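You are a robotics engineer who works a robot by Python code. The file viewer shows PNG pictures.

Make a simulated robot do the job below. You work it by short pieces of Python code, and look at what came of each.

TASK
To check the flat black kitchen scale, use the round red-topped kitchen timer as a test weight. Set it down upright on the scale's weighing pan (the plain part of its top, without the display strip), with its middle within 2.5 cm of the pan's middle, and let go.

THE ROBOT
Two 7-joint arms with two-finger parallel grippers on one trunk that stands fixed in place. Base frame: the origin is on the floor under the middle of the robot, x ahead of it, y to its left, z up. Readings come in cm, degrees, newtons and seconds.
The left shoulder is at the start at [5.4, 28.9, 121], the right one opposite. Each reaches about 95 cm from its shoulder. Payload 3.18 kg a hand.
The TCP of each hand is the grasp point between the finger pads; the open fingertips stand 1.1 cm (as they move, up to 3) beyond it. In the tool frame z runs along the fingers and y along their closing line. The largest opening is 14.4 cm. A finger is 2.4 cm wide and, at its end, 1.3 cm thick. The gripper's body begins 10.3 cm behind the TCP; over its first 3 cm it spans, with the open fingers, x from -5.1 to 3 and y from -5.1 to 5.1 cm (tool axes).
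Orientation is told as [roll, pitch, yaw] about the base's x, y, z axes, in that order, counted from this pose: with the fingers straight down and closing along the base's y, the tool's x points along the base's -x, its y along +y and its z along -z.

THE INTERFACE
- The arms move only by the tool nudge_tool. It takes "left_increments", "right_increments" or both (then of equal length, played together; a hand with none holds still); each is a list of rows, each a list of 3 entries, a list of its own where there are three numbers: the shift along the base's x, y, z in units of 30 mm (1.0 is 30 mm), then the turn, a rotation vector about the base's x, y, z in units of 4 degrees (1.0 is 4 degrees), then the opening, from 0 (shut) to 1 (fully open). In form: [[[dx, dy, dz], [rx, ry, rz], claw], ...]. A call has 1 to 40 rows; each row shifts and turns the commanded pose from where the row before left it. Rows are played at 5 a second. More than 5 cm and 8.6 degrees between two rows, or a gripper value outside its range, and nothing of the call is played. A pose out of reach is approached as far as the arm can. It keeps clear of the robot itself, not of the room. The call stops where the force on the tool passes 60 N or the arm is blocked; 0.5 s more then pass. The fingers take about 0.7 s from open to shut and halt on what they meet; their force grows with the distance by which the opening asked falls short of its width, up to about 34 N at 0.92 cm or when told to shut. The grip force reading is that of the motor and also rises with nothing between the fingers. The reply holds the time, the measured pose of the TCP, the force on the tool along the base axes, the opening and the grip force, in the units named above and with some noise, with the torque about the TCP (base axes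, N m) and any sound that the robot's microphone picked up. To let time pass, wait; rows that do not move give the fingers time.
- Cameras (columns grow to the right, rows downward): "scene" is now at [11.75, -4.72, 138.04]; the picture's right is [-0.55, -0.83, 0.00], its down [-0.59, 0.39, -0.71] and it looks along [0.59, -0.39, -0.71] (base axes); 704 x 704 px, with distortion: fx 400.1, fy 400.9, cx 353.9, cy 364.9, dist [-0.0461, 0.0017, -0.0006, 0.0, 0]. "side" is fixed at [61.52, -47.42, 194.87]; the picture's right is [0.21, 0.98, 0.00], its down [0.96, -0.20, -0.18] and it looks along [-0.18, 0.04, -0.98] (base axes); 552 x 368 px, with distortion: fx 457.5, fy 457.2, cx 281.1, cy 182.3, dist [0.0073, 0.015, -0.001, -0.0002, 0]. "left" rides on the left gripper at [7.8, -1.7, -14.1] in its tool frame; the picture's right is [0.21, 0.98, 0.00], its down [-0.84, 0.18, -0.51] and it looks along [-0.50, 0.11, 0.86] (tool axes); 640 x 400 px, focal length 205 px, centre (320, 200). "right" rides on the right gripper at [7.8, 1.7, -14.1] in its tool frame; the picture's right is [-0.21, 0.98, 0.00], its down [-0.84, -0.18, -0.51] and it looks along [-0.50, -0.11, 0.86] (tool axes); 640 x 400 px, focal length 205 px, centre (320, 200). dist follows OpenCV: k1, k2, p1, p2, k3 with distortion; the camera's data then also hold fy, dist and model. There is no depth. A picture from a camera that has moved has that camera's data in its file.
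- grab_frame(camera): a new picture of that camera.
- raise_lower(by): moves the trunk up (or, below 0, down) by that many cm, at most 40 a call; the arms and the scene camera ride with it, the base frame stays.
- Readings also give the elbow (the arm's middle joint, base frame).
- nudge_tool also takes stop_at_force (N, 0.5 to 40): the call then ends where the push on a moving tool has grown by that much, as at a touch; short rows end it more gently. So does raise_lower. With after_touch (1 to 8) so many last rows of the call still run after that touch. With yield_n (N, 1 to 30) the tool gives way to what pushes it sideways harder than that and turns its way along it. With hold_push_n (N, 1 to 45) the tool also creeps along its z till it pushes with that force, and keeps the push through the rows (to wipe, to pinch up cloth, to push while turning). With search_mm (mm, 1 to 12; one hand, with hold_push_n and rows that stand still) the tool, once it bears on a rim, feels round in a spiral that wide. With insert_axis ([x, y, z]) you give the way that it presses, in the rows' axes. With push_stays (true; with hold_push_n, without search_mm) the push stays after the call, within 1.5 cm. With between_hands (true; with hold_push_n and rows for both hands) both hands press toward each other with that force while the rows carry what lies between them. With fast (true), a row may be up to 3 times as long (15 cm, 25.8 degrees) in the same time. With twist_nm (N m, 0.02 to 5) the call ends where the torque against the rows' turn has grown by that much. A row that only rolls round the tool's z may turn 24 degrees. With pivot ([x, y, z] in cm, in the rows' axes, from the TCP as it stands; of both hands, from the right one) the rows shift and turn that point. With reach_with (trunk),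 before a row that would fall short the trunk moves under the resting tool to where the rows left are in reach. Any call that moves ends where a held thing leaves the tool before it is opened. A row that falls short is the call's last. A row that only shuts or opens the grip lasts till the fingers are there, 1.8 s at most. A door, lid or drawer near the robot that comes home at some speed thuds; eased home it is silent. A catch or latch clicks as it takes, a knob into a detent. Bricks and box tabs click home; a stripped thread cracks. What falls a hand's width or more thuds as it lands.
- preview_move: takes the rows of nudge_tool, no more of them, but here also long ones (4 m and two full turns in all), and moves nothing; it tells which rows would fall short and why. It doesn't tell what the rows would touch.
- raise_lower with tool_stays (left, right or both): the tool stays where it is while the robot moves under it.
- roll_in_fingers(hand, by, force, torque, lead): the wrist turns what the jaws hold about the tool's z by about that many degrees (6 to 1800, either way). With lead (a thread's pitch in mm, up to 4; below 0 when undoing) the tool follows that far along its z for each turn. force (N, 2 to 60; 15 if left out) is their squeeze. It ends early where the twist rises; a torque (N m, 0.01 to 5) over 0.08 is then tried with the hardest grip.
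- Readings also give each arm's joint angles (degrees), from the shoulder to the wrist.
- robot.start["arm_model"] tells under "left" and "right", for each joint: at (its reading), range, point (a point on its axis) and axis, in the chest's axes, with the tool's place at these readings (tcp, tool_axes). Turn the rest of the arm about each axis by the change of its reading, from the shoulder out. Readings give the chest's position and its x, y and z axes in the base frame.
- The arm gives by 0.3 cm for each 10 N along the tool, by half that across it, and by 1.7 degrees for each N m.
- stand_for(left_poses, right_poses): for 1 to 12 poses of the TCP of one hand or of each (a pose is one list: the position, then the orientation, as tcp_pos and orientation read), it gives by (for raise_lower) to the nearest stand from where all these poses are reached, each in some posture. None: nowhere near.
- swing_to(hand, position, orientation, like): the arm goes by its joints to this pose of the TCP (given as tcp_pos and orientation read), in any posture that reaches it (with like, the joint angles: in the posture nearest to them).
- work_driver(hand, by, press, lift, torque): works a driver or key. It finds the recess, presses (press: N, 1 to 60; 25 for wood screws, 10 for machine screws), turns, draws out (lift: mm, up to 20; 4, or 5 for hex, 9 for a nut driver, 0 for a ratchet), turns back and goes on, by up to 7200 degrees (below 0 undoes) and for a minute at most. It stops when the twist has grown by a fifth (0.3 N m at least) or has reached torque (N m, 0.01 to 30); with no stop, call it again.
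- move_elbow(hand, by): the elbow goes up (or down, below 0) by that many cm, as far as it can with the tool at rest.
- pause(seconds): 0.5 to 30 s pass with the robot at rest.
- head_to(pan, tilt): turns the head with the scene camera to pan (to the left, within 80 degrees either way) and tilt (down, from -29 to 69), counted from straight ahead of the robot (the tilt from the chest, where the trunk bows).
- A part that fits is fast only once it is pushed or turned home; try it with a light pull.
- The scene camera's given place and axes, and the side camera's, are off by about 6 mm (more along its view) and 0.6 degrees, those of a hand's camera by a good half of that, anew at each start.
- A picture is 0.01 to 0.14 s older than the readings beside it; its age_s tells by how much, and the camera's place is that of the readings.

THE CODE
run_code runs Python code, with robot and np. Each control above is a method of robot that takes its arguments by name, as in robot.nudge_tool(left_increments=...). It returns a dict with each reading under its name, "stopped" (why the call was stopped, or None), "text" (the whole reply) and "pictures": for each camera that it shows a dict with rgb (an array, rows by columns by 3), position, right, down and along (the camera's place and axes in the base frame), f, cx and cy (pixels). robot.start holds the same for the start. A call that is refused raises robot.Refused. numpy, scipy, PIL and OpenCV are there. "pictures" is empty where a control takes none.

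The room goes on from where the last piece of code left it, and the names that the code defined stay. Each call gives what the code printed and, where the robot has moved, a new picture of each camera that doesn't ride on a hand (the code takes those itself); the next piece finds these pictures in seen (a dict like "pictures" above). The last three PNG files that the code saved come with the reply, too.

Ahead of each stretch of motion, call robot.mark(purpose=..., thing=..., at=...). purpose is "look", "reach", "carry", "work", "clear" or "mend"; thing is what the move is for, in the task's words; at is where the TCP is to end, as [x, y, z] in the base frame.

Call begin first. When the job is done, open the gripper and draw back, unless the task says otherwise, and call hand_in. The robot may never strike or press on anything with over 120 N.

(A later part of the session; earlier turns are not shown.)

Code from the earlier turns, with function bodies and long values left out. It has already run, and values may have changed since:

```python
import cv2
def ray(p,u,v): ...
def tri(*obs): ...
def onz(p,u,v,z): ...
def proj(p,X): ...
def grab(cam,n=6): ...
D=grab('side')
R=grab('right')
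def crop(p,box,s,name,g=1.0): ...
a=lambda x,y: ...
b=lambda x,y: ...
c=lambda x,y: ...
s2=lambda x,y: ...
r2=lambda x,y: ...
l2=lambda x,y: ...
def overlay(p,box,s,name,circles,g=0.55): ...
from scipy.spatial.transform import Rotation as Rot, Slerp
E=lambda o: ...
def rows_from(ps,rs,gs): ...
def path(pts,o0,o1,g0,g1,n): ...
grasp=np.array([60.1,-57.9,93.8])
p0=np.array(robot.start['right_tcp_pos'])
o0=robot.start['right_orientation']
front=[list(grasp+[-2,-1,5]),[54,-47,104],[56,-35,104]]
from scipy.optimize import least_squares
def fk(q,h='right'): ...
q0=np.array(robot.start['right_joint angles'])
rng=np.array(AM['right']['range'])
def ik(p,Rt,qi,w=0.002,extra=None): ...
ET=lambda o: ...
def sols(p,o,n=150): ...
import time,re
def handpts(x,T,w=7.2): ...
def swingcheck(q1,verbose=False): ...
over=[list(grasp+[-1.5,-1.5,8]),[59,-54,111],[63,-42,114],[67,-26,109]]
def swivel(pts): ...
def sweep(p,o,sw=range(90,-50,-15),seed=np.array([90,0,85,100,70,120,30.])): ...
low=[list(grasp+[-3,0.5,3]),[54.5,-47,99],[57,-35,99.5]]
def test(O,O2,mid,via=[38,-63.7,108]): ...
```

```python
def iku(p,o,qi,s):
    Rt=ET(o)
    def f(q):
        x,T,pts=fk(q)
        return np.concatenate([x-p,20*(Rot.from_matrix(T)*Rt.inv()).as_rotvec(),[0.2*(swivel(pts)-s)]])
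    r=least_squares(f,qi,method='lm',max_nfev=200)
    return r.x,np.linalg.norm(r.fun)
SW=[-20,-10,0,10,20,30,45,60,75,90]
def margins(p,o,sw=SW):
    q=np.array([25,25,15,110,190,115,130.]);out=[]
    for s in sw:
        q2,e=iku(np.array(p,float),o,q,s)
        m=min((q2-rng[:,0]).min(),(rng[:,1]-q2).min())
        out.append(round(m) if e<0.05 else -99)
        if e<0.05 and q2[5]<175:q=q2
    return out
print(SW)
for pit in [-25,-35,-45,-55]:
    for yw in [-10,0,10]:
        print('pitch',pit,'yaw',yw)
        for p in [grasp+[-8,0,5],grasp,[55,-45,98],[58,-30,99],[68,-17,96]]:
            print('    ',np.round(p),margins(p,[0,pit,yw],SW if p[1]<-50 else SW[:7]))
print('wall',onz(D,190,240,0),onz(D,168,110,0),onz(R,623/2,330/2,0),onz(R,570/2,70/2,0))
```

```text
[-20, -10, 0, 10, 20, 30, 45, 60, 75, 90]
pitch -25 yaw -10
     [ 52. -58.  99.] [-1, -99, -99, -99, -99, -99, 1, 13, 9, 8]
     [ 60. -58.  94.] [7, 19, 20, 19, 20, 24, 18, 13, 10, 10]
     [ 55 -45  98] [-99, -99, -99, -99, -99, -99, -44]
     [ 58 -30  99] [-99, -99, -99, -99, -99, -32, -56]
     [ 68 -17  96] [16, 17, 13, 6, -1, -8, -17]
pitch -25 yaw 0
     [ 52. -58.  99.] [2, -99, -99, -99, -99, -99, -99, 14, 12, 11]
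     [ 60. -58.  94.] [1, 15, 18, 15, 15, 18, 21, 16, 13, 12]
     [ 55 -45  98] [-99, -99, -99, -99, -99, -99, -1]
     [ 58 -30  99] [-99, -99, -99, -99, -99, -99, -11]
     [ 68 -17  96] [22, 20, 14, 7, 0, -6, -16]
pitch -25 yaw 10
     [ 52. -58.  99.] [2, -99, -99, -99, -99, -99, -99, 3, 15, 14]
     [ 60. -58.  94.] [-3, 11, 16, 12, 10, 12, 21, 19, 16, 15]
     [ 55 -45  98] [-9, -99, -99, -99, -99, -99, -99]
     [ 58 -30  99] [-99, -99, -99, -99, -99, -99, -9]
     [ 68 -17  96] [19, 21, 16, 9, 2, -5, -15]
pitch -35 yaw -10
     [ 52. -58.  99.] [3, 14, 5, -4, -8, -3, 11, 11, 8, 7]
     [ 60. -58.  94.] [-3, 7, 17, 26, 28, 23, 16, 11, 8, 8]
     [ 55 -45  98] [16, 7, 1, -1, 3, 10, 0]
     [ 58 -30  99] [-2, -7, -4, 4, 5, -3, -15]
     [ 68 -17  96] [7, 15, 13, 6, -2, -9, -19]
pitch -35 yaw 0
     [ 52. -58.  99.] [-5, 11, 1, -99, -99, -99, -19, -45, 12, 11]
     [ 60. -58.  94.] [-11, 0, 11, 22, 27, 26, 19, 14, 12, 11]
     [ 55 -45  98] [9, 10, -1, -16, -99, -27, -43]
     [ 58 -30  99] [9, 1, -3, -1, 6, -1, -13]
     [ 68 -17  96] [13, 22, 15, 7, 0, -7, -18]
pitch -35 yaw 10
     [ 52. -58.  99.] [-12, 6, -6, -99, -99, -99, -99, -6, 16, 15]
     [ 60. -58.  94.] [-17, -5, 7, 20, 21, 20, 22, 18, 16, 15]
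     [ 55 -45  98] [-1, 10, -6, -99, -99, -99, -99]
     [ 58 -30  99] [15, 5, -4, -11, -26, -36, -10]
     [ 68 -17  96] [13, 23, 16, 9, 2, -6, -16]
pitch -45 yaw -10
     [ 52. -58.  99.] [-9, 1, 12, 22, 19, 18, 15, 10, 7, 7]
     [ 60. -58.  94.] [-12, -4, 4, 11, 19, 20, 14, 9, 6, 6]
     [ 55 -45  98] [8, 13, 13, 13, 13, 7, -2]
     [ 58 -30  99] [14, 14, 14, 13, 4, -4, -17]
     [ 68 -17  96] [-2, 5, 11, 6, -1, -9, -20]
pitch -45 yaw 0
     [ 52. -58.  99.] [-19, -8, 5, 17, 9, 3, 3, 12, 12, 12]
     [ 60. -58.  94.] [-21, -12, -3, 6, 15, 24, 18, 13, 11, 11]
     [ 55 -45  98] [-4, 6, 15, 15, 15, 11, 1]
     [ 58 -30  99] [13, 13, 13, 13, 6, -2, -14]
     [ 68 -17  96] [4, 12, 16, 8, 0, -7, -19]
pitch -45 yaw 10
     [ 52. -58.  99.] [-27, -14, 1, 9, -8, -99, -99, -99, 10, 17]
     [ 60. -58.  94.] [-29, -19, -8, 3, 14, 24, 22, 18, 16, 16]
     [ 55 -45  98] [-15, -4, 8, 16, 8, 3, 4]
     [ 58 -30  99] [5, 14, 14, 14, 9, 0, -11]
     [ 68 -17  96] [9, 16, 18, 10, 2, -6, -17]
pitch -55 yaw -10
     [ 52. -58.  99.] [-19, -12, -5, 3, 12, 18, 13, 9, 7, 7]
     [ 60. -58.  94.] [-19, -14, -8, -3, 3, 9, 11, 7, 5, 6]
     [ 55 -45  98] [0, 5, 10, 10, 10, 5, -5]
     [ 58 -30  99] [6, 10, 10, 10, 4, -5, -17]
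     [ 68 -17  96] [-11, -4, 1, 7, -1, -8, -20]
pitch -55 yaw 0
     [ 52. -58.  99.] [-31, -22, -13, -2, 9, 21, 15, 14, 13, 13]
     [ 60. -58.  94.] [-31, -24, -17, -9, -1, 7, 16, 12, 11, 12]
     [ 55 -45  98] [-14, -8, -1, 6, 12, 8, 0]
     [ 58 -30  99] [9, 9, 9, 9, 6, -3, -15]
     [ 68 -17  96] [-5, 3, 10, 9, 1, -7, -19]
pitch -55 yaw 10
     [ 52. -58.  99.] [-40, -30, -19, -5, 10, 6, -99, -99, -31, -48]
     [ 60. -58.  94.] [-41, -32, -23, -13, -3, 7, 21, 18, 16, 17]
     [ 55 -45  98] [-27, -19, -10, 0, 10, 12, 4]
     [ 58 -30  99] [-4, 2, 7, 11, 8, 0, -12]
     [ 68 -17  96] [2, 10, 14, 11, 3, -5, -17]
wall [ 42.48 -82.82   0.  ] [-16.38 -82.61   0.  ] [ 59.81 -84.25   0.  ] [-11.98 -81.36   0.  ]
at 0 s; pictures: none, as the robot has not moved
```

```python
O=[0,-45,-2];pre=np.array([52.3,-58.2,98.8])
print(margins(pre,O))
ps,ra=path([p0,[36,-63,108.5],pre],o0,O,1,0.70,15)
t=robot.preview_move(right_increments=ra)['text'];print(t)
if t.startswith('every row'):
    robot.mark(purpose='reach',thing='kitchen timer',at=[59.8,-57.9,93.8])
    r=robot.nudge_tool(right_increments=ra);print(r['text'])
    R1=grab('right',4)
    crop(R1,(0,0,640,400),2,'a.png',0.7)
```

```text
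[-18, -7, 6, 19, 12, 8, 8, 14, 12, 12]
every row is in reach
time: 3.9
left_tcp_pos: [41.75, -3.53, 114.4]
left_orientation: [-0.1, 0.1, 0.1]
left_contact_force: [-0.4, 0.3, -0.1]
left_moment: [0.01, 0.02, -0.03]
left_width: 14.41
left_finger_force: 0.0
left_joint angles: [110.8, 6.2, -82.3, 94.8, -110.6, 120.7, -129.9]
left_elbow: [39.59, 29.6, 133.88]
right_tcp_pos: [52.22, -58.22, 98.89]
right_orientation: [-0.4, -44.9, -1.6]
right_contact_force: [-0.2, -1.1, 0.3]
right_moment: [-0.02, 0.01, 0.02]
right_width: 10.16
right_finger_force: 0.0
right_joint angles: [83.3, -11.8, 90.9, 118.8, 97.0, 126.9, 35.1]
right_elbow: [41.41, -24.66, 116.28]
right joints allow a turn about the tool's z of: [140.0, 0.0]
trunk travel left (down, up): [-29.0, 7.9]
chest position: [3.37, 0.09, 121.17]
chest axes: [[0.9998, 0.0, -0.0182], [0.0, 1.0, 0.0], [0.0182, 0.0, 0.9998]]
head pan, tilt: [-33.5, 44.9]
at 4 s; pictures: scene, side, a.png
```

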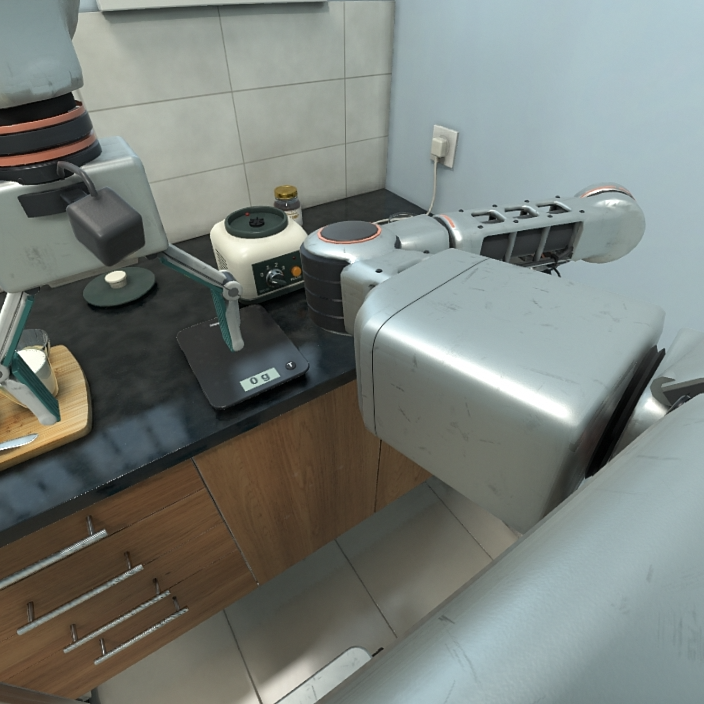

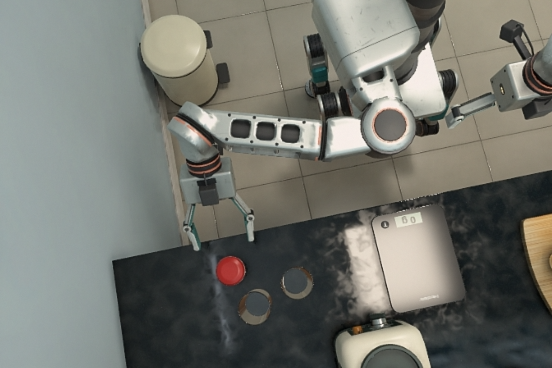

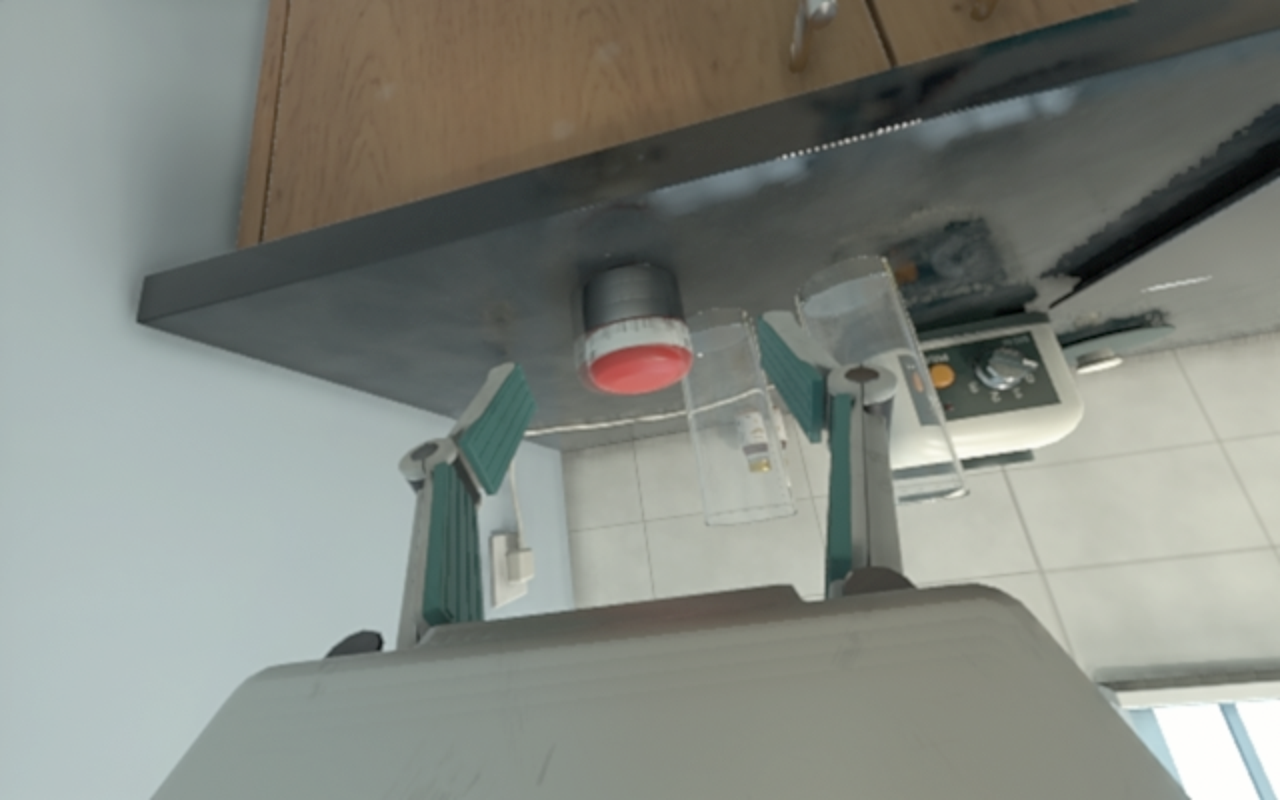

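```python
h=lambda x,y:(R1,(x+.5)/2-.5,(y+.5)/2-.5)
print('top',tri(h(640,374),b(126,324)))
print('corner',tri(h(137,322),(D,113,260)))
for z in [89,89.5,90,90.5]: print(z,onz(*h(850,139),z),onz(*h(625,264),z),'g2',onz(*h(720,308),z),'g1',onz(*h(850,257),z))
C=[(60.0,-57.9,95.8,2.3),(60.0,-57.9,94.9,3.15),(60.0,-57.9,93.2,3.15),(60.0,-57.9,89.8,3.0),(67.8,-53.8,89.8,2.9),(67.8,-53.8,105,3.2),(65,-45,89.8,2.9),(65,-45,105,3.2)]
overlay(R1,(270,110,500,275),5,'a.png',C,0.7)
D1=grab('side',4)
crop(D1,(165,150,325,335),5,'b.png',0.7)
print(proj(D1,np.array(r['right_tcp_pos'])+ET(r['right_orientation']).apply([[0,5.08,2.2],[0,-5.08,2.2]])))
grasp=np.array([59.7,-57.9,94.0])
def plan(pnow,onow,O=[0,-45,0],O2=[0,-45,30]):
    _,rb=path([pnow,(np.array(pnow)+grasp)/2,grasp],onow,O,.7,.7,7)
    ps,rc=path([grasp,grasp+[-2.5,0.3,3.2],[54.7,-51,99],[54.5,-43,99.3],[57.5,-32,99.8],[67.7,-17.2,98.5]],O,O2,0,0,26)
    return rb,rc,ps
rb,rc,ps=plan(r['right_tcp_pos'],r['right_orientation'])
print(robot.preview_move(right_increments=rb+rc)['text'])
```

```text
top (array([ 59.97, -58.47,  95.49]), [0.48, 0.48])
corner (array([ 52.08, -84.31,  89.82]), [0.06, 0.06])
89 [ 53.16 -47.2   89.  ] [ 58.43 -58.64  89.  ] g2 [ 67.17 -52.86  89.  ] g1 [ 63.65 -44.1   89.  ]
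89.5 [ 52.59 -47.5   89.5 ] [ 57.68 -58.54  89.5 ] g2 [ 66.11 -52.97  89.5 ] g1 [ 62.72 -44.51  89.5 ]
90 [ 52.02 -47.8   90.  ] [ 56.93 -58.45  90.  ] g2 [ 65.05 -53.07  90.  ] g1 [ 61.78 -44.92  90.  ]
90.5 [ 51.45 -48.1   90.5 ] [ 56.18 -58.35  90.5 ] g2 [ 64.   -53.17  90.5 ] g1 [ 60.85 -45.32  90.5 ]
[[247.09410203 237.43193918]
 [199.59181611 245.76875984]]
right hand would fall short: row 19, 20, 21, 22, 23, 24, 25, 26, 27, 28, 29, 30, 31, 32 (row 19: the arm would meet the robot's body; short by 2.3 cm and 1.0 degrees; another posture of the arm reaches the last pose; with reach_with the robot looks for a place from which the rows are in reach)
at 4 s; pictures: scene, side, a.png, b.png
```

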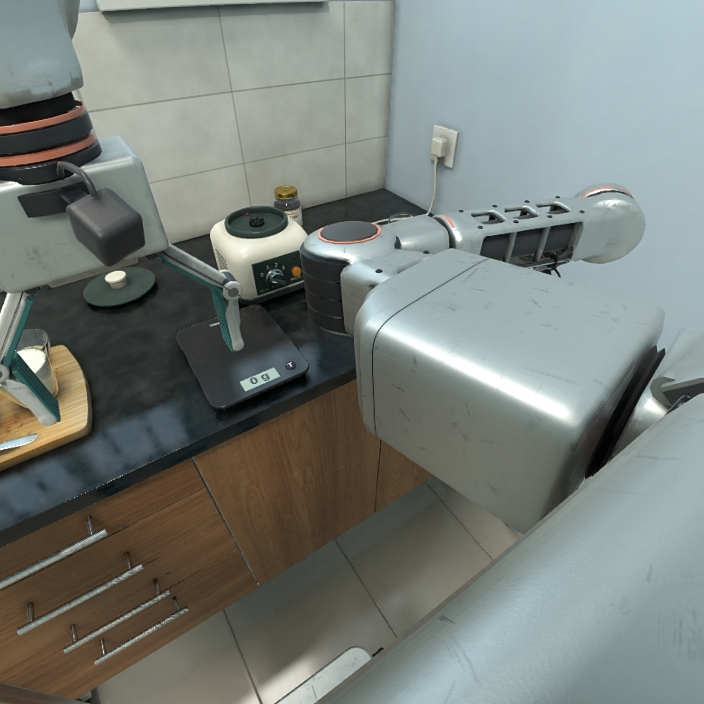

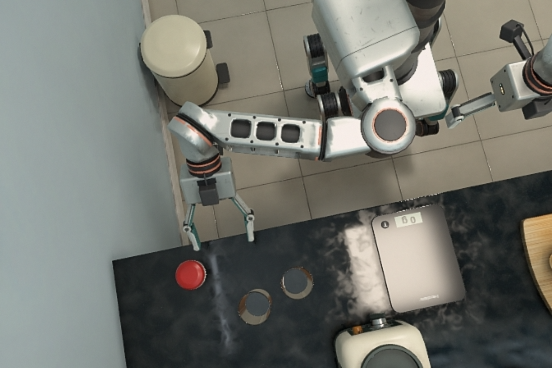

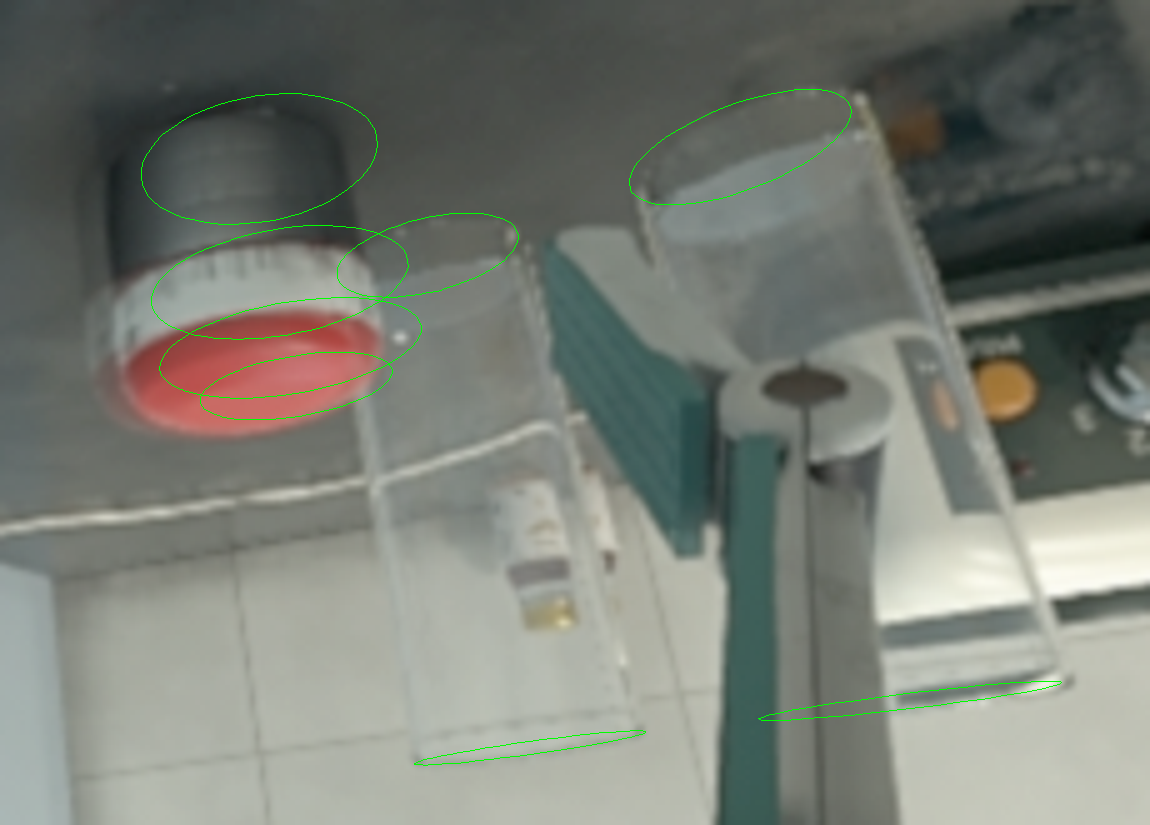

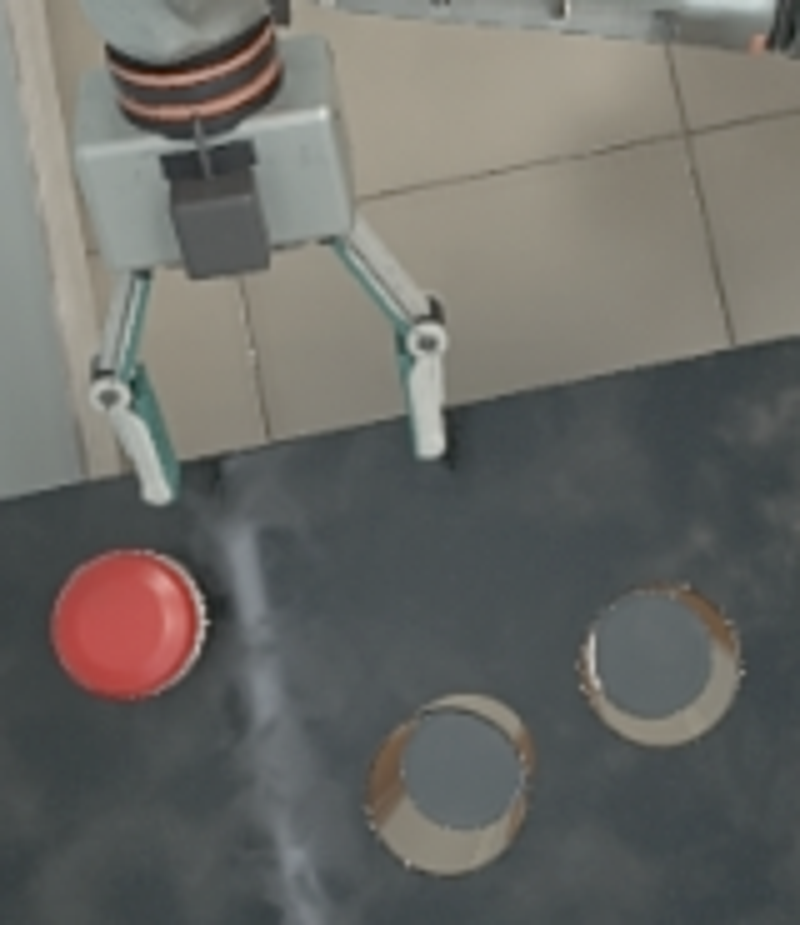

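```python
def red(p,box=None):
    x=p['rgb'].astype(int);m=((x[...,0]>110)&(x[...,0]>1.9*x[...,1])&(x[...,0]>1.9*x[...,2])&(abs(x[...,1]-x[...,2])<22)).astype(np.uint8)
    n,lab,st,ce=cv2.connectedComponentsWithStats(m)
    i=1+np.argmax(st[1:,4]);ys,xs=np.nonzero(lab==i)
    hull=cv2.convexHull(np.stack([xs,ys],1).astype(np.int32));M=cv2.moments(hull)
    return M['m10']/M['m00'],M['m01']/M['m00']
print('old',onz(D,*red(D),95.3))
for i in range(4):
    g=robot.grab_frame(camera='side');p=g['pictures']['side'];print(g.get('time'),red(p),onz(p,*red(p),95.3));time.sleep(0.4)
R2=grab('right',4);D2=grab('side',4)
X=tri((R2,*red(R2)),(D2,*red(D2)));print(X)
tx,ty=X[0][:2]
C=[(tx,ty,96.0,2.3),(tx,ty,95.1,3.15),(tx,ty,93.4,3.15),(tx,ty,90,3.0)]
overlay(R2,(200,110,400,240),5,'a.png',C,0.7)
crop(R2,(0,0,640,400),2,'b.png',0.7)
```

```text
old [ 59.94 -57.9   95.3 ]
None (189.68702928870292, 274.4465829846583) [ 58.99 -66.81  95.3 ]
None (189.6711409395973, 274.47846756152126) [ 58.99 -66.81  95.3 ]
None (189.67503486750348, 274.44741980474197) [ 58.99 -66.81  95.3 ]
None (189.72572068289952, 274.39966414777496) [ 58.98 -66.8   95.3 ]
(array([ 58.39, -67.96,  94.99]), [1.22, 1.22])
at 4 s; pictures: a.png, b.png
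```

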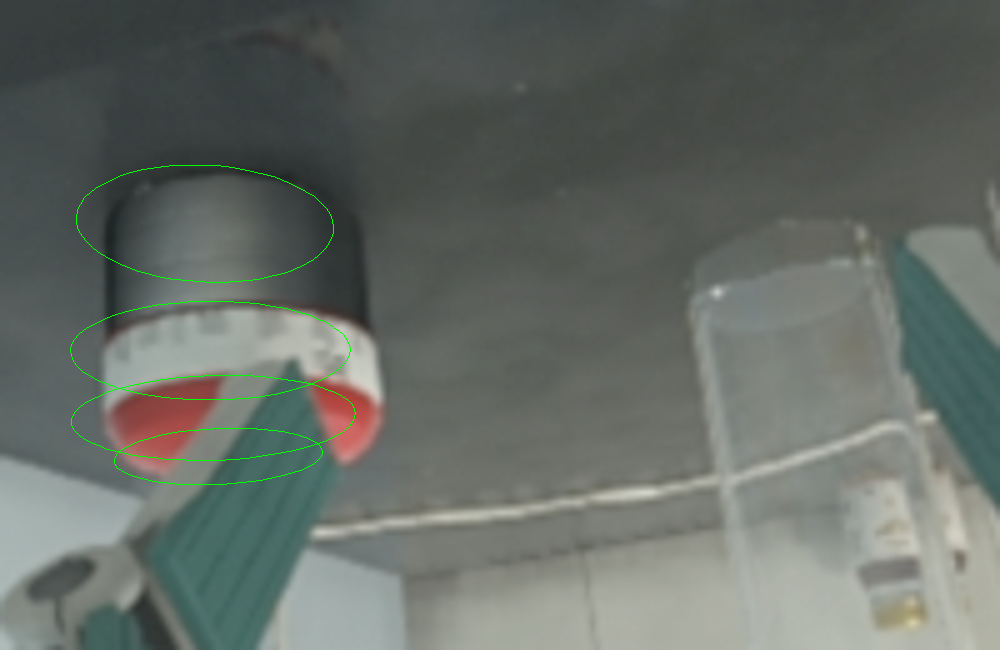

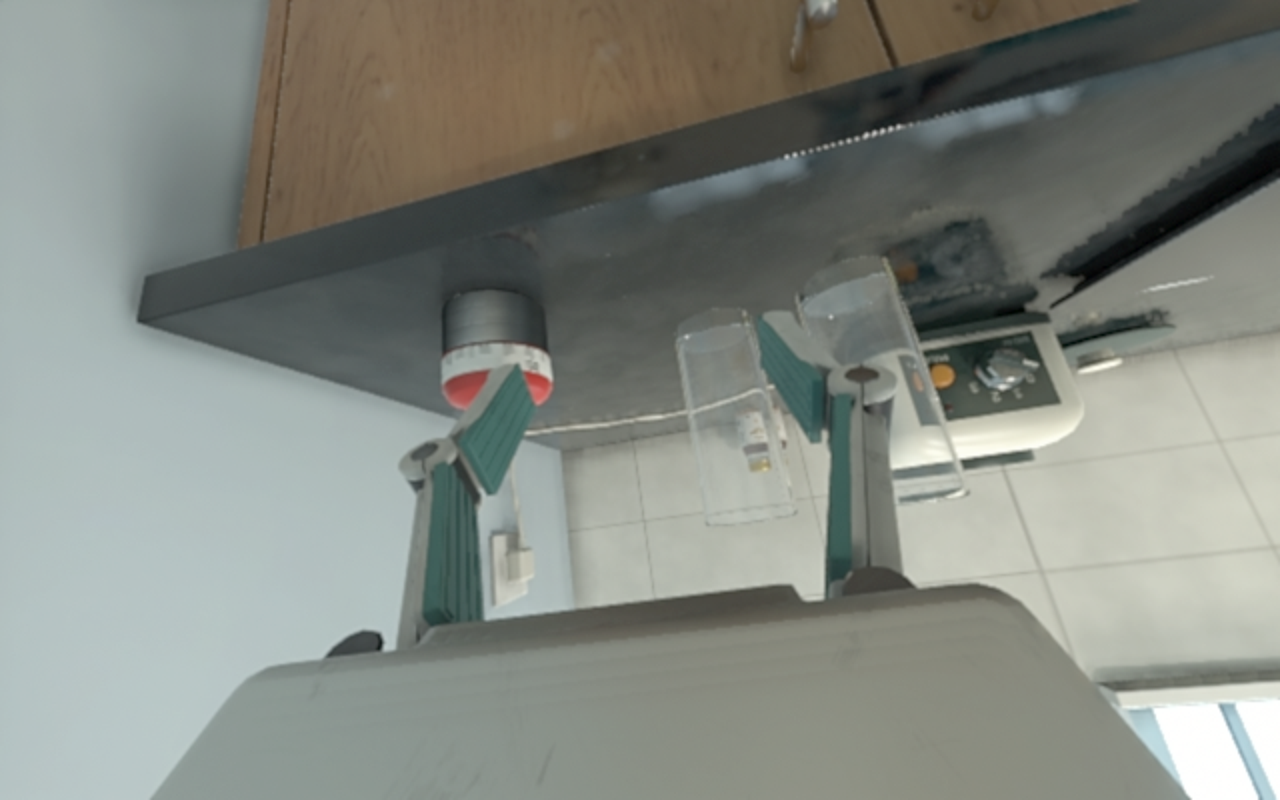

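```python
tx,ty=59.05,-67.05
C=[(tx,ty,96.0,2.3),(tx,ty,95.1,3.15),(tx,ty,93.4,3.15),(tx,ty,90,3.0)]
overlay(R2,(200,110,400,240),5,'a.png',C,0.7)
print(SW)
for yw in [0,-10,-20]: print(yw,margins([58.8,-66.9,94],[0,-45,yw]),margins([54,-60,99],[0,-45,yw]))
robot.mark(purpose='reach',thing='kitchen timer',at=[58.8,-66.9,94])
r=robot.move_elbow(hand='right',by=-23.5);print(r['text'])
```

```text
[-20, -10, 0, 10, 20, 30, 45, 60, 75, 90]
0 [-29, -19, -9, 1, 11, 20, 30, 26, 25, 25] [-21, -10, 3, 16, 15, 11, 11, 18, 15, 15]
-10 [-21, -12, -4, 5, 13, 21, 25, 22, 20, 20] [-11, -1, 9, 20, 24, 22, 18, 13, 10, 10]
-20 [-11, -4, 4, 11, 18, 24, 21, 17, 16, 16] [0, 9, 18, 25, 25, 21, 14, 8, 5, 5]
time: 4.8
left_tcp_pos: [41.75, -3.53, 114.4]
left_orientation: [-0.1, 0.1, 0.1]
left_contact_force: [-0.3, 0.2, -0.2]
left_moment: [0.0, 0.01, -0.01]
left_width: 14.41
left_finger_force: 0.1
left_joint angles: [110.8, 6.2, -82.3, 94.8, -110.6, 120.7, -129.9]
left_elbow: [39.59, 29.6, 133.88]
right_tcp_pos: [52.21, -58.23, 98.89]
right_orientation: [-0.4, -45.0, -1.5]
right_contact_force: [-0.3, -0.1, -0.4]
right_moment: [0.01, -0.02, 0.01]
right_width: 10.16
right_finger_force: 0.1
right_joint angles: [83.3, -11.8, 90.9, 118.9, 97.1, 126.8, 35.1]
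right_elbow: [41.41, -24.66, 116.28]
right hand out of reach, approached as far as the arm can: row 1
trunk travel left (down, up): [-29.0, 7.9]
chest position: [3.37, 0.09, 121.17]
chest axes: [[0.9998, 0.0, -0.0182], [0.0, 1.0, 0.0], [0.0182, 0.0, 0.9998]]
head pan, tilt: [-33.5, 44.9]
at 5 s; pictures: scene, side, a.png
```

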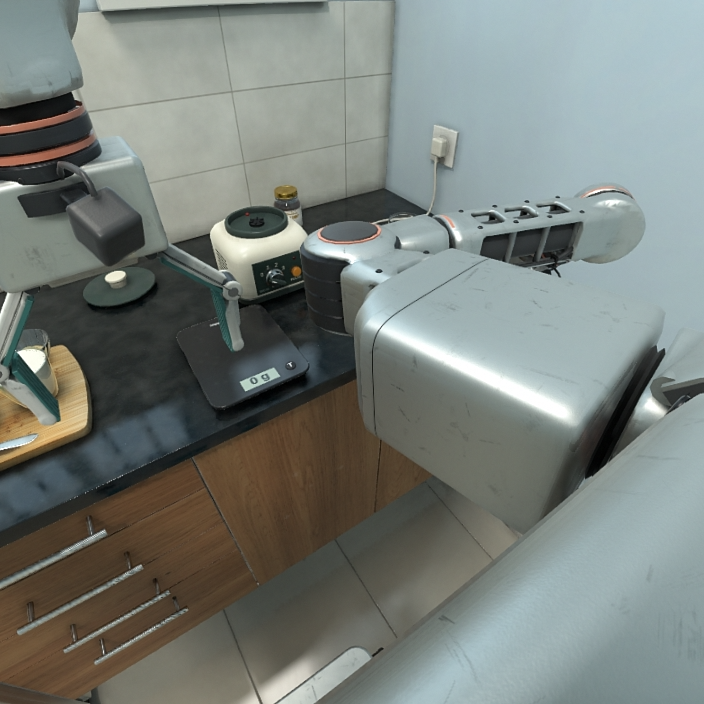

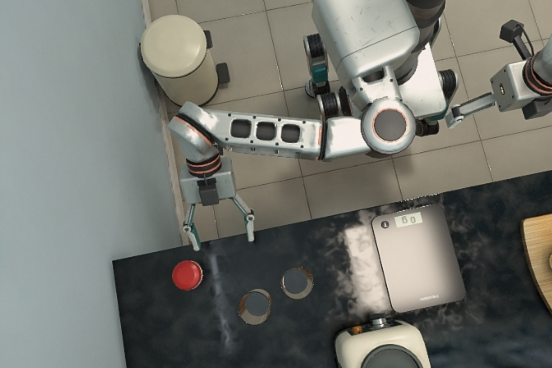

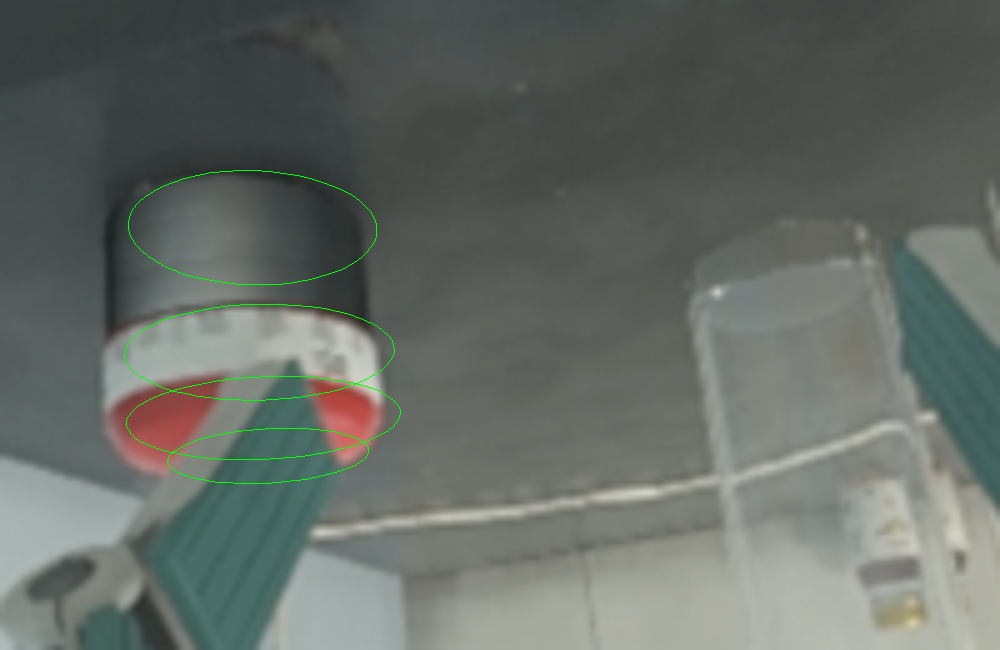

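```python
p=seen['side'];print(red(p),onz(p,*red(p),95.3))
p=grab('side',2);print(red(p),onz(p,*red(p),95.3))
pn=np.array(r['right_tcp_pos']);on=r['right_orientation'];qn=np.array(r['right_joint angles'])
Tn=ET(on).as_matrix()
def short(t): 
    t=t.replace('right hand would fall short: ','')
    return t if '(' not in t else t[t.index('(')+1:][:140]
for sgn in [1,-1]:
    print('roll',sgn,short(robot.preview_move(right_increments=[[[0,0,0],(sgn*Tn[:,2]*5/4).tolist(),.7]]*40)['text']))
def jpath(qs,n):
    qs=np.array(qs,float);d=np.r_[0,np.cumsum(np.abs(np.diff(qs,axis=0)).max(1))];s=np.linspace(0,d[-1],n+1)
    Q=np.stack([np.interp(s,d,qs[:,j]) for j in range(7)],1)
    F=[fk(q) for q in Q]
    return rows_from([f[0] for f in F],[Rot.from_matrix(f[1]) for f in F],[.7]*len(F))
for j in range(7):
    for dq in [30,-30]:
        q1=qn.copy();q1[j]+=dq
        print('j',j+1,dq,short(robot.preview_move(right_increments=jpath([qn,q1],15))['text']))
```

```text
(186.45631608235948, 274.641346688926) [ 58.89 -67.49  95.3 ]
(186.45881702598118, 274.7542841348811) [ 58.91 -67.49  95.3 ]
roll 1 row 29: the arm would meet the robot's body; short by 0.0 cm and 5.0 degrees; another posture of the arm reaches the last pose; with reach_w
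roll -1 every row is in reach
j 1 30 every row is in reach
j 1 -30 every row is in reach
j 2 30 every row is in reach
j 2 -30 row 3: the arm would meet the robot's body; short by 2.0 cm and 2.0 degrees; another posture of the arm reaches the last pose; with reach_wi
j 3 30 every row is in reach
j 3 -30 every row is in reach
j 4 30 row 13: joint 4 at its end (1 is at the shoulder); short by 0.6 cm and 1.0 degrees; the last pose is in reach with the trunk moved by -20.0 
j 4 -30 every row is in reach
j 5 30 every row is in reach
j 5 -30 every row is in reach
j 6 30 every row is in reach
j 6 -30 every row is in reach
j 7 30 every row is in reach
j 7 -30 every row is in reach
at 5 s; pictures: scene, side
```

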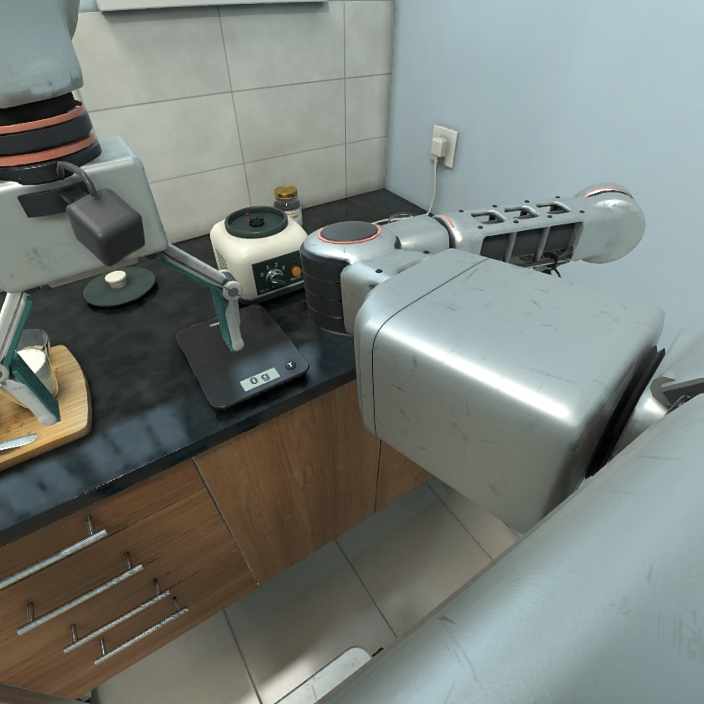

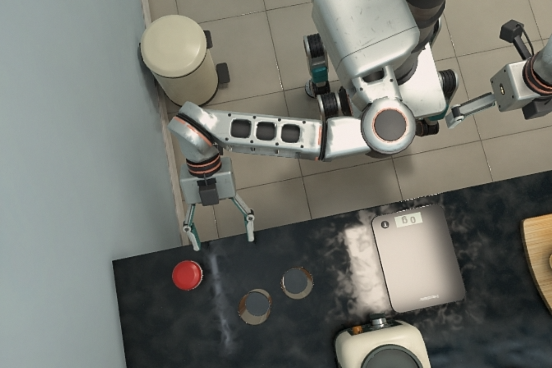

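```python
for q1 in [[53,-5,91,119,97,127,35],[110,-5,91,119,97,127,35]]:
    q2=np.array(q1,float);q2[1]=-35
    print(q1,short(robot.preview_move(right_increments=jpath([qn,q1],10)+jpath([q1,q2],30))['text']))
R3=grab('right',4)
tx,ty=58.95,-67.9
C=[(tx,ty,96.0,2.3),(tx,ty,95.1,3.15),(tx,ty,93.4,3.15),(tx,ty,90,3.0)]
overlay(R3,(200,110,400,240),5,'a.png',C,0.7)
def fingerpts(p,o,w=5.08):
    loc=np.array([[x,s*y,z] for x in(-1.2,0,1.2) for s in(1,-1) for y in(w,w+1.3) for z in(2.4,1,0,-2,-4)])
    return p+ET(o).apply(loc)
def cyl(P_,c,rad,ztop):
    dr=np.linalg.norm(P_[:,:2]-c,axis=1)-rad;dz=P_[:,2]-ztop
    return np.min(np.hypot(np.maximum(dr,0),np.maximum(dz,0)))
pre2=np.array([53.3,-67.2,98.0]);O=[0,-45,-6]
ps,rb=path([pn,[52.2,-62.8,98.9],pre2],on,O,.7,.7,7)
print([round(cyl(fingerpts(x,[0,-45,-3]),[tx,ty],3.2,96.1),1) for x in ps])
print(SW,margins(pre2,O))
```

```text
[53, -5, 91, 119, 97, 127, 35] every row is in reach
[110, -5, 91, 119, 97, 127, 35] row 24: the arm would meet the robot's body; short by 0.9 cm and 1.0 degrees; another posture of the arm reaches the last pose; with reach_w
[np.float64(3.0), np.float64(2.9), np.float64(2.6), np.float64(2.5), np.float64(2.2), np.float64(2.2), np.float64(2.5), np.float64(2.6)]
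[-20, -10, 0, 10, 20, 30, 45, 60, 75, 90] [-23, -12, -1, 10, 22, 23, 23, 25, 23, 23]
at 5 s; pictures: scene, side, a.png
```

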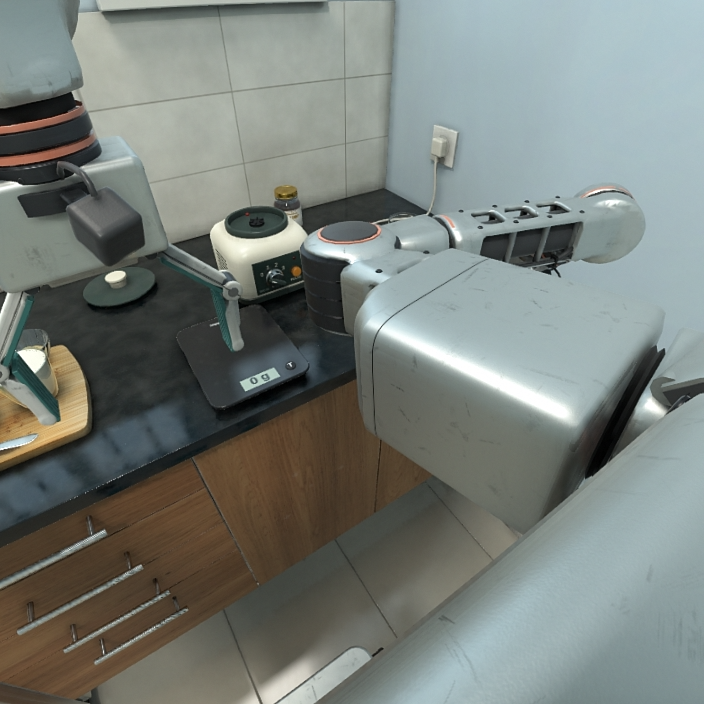

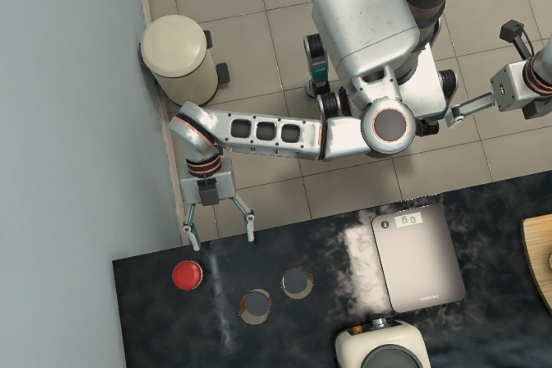

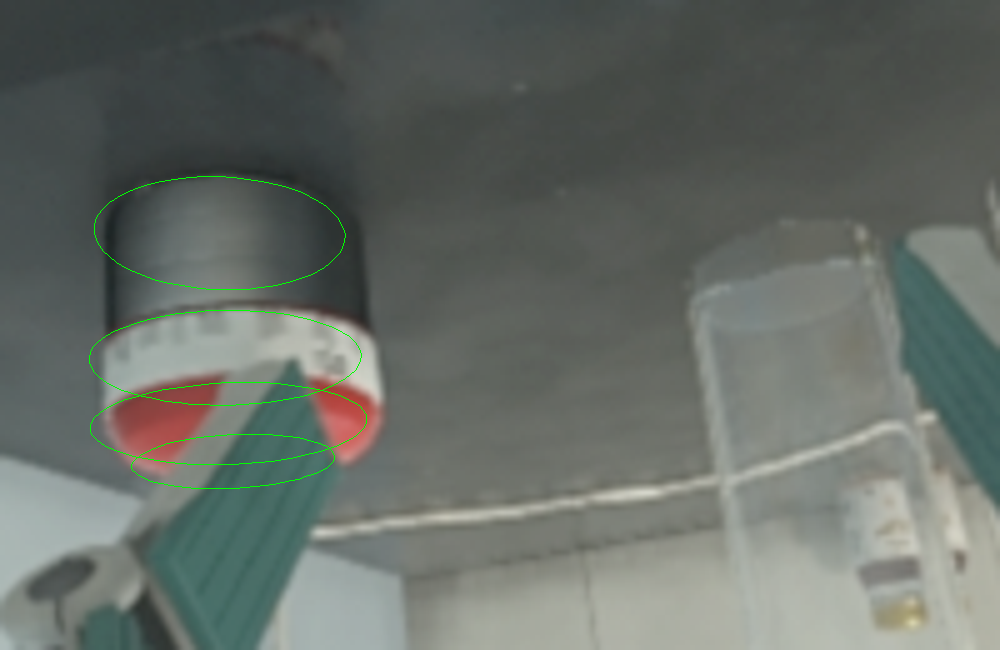

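```python
tx,ty=58.85,-67.5
pre2=np.array([53.3,-66.9,98.0]);O=[0,-45,-6]
ps,rb=path([pn,[52.2,-62.8,98.9],pre2],on,O,.7,.7,6)
robot.mark(purpose='reach',thing='kitchen timer',at=[58.6,-67.5,94])
r=robot.nudge_tool(right_increments=rb);print(r['text'])
if not r['stopped']:
    r=robot.move_elbow(hand='right',by=round(94.5-r['right_elbow'][2],1));print(r['text'])
```

```text
time: 6.5
left_tcp_pos: [41.75, -3.53, 114.4]
left_orientation: [-0.1, 0.1, 0.1]
left_contact_force: [0.3, 0.0, 1.3]
left_moment: [0.01, 0.0, 0.04]
left_width: 14.41
left_finger_force: 0.0
left_joint angles: [110.8, 6.2, -82.3, 94.8, -110.6, 120.7, -129.9]
left_elbow: [39.59, 29.6, 133.88]
right_tcp_pos: [53.12, -66.83, 98.08]
right_orientation: [0.8, -44.9, -6.7]
right_contact_force: [-0.1, -0.8, 0.0]
right_moment: [0.0, 0.0, 0.0]
right_width: 10.16
right_finger_force: 0.1
right_joint angles: [81.2, -0.2, 90.1, 105.2, 102.4, 121.8, 43.9]
right_elbow: [41.03, -31.73, 115.06]
right joints allow a turn about the tool's z of: [130.0, -270.0]
trunk travel left (down, up): [-29.0, 7.9]
chest position: [3.37, 0.09, 121.17]
chest axes: [[0.9998, 0.0, -0.0182], [0.0, 1.0, 0.0], [0.0182, 0.0, 0.9998]]
head pan, tilt: [-33.5, 44.9]
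time: 8.5
left_tcp_pos: [41.76, -3.51, 114.4]
left_orientation: [-0.1, 0.1, 0.1]
left_contact_force: [-0.2, 0.0, -0.4]
left_moment: [0.01, -0.01, 0.03]
left_width: 14.41
left_finger_force: 0.1
left_joint angles: [111.0, 6.2, -82.2, 94.7, -110.5, 120.8, -130.0]
left_elbow: [39.63, 29.49, 133.98]
right_tcp_pos: [53.32, -66.84, 98.07]
right_orientation: [0.0, -44.9, -6.3]
right_contact_force: [0.7, -0.4, -0.2]
right_moment: [-0.01, 0.01, -0.01]
right_width: 10.16
right_finger_force: 0.1
right_joint angles: [39.6, 13.0, 55.7, 105.5, 137.0, 139.5, 79.4]
right_elbow: [28.5, -39.62, 94.9]
trunk travel left (down, up): [-29.0, 7.9]
chest position: [3.41, 0.04, 120.93]
chest axes: [[0.9998, 0.0, -0.0193], [0.0, 1.0, -0.0001], [0.0193, 0.0001, 0.9998]]
head pan, tilt: [-33.5, 44.9]
at 8 s; pictures: scene, side
```

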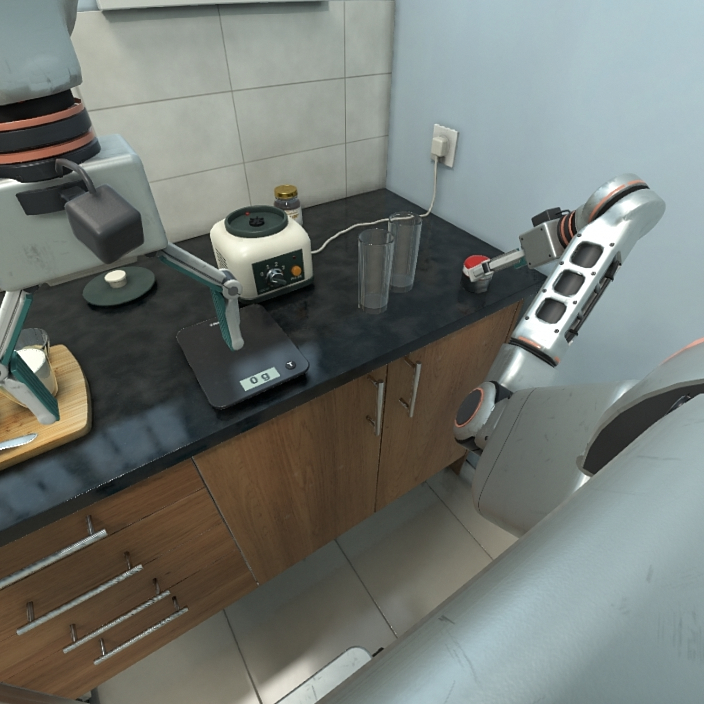

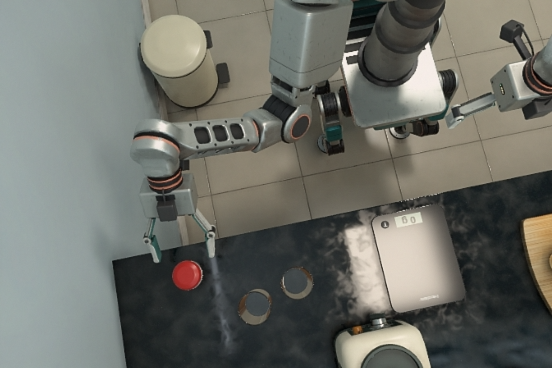

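```python
R4=grab('right',3);D4=grab('side',3)
print(onz(D4,*red(D4),95.5),tri((R4,*red(R4)),(D4,*red(D4))))
C=[(tx,ty,96.0,2.3),(tx,ty,95.1,3.15),(tx,ty,93.4,3.15),(tx,ty,90,3.0)]
overlay(R4,(220,100,440,260),5,'a.png',C,0.7)
grasp=np.array([58.5,-67.45,93.8])
_,rb=path([pre2,(pre2+grasp)/2,grasp],O,O,.7,.7,6)
above=np.array([67.5,-17.2,97.3])
for y2 in [10,20,30,40,50]:
    O2=[0,-45,y2]
    ps,rc=path([grasp,grasp+[-1.2,1.2,3.2],[55,-58,99.2],[54.5,-45,99.6],[57.5,-32,100],[65.5,-19.5,99.6],above],O,O2,0,0,26)
    ax=E(O2).apply([0,0,-1]);pl=above-[0,0,1.7]
    W=np.array([above,pl,pl-6*ax,pl-12*ax])
    rd=rows_from(W,[E(O2)]*4,[0,0,.7,.7])
    print(y2,robot.preview_move(right_increments=rb+rc+rd)['text'])
print(ps.round(1))
print('glass gap',[round(np.linalg.norm(ps[:,:2]-g,axis=1).min()-6.7,1) for g in ([65,-45],[67.8,-53.8])])
```

```text
[ 58.88 -67.45  95.5 ] (array([ 58.89, -67.4 ,  95.23]), [0.09, 0.09])
10 every row is in reach
20 every row is in reach
30 every row is in reach
40 every row is in reach
50 every row is in reach
[[ 58.5 -67.4  93.8]
 [ 58.4 -67.4  94. ]
 [ 58.2 -67.2  94.7]
 [ 57.8 -66.9  95.8]
 [ 57.3 -66.2  97. ]
 [ 56.7 -65.   98.1]
 [ 56.1 -63.   98.8]
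 [ 55.4 -60.4  99.1]
 [ 54.9 -57.4  99.2]
 [ 54.5 -54.4  99.3]
 [ 54.3 -51.3  99.4]
 [ 54.3 -48.2  99.5]
 [ 54.5 -45.   99.6]
 [ 54.9 -41.8  99.6]
 [ 55.4 -38.6  99.6]
 [ 56.3 -35.4  99.7]
 [ 57.4 -32.3 100. ]
 [ 58.8 -29.4 100.4]
 [ 60.3 -26.7 100.8]
 [ 61.8 -24.3 100.9]
 [ 63.3 -22.3 100.8]
 [ 64.5 -20.7 100.3]
 [ 65.6 -19.4  99.5]
 [ 66.4 -18.4  98.7]
 [ 67.  -17.8  97.9]
 [ 67.4 -17.3  97.5]
 [ 67.5 -17.2  97.3]]
glass gap [np.float64(3.8), np.float64(6.6)]
at 8 s; pictures: scene, side, a.png
```

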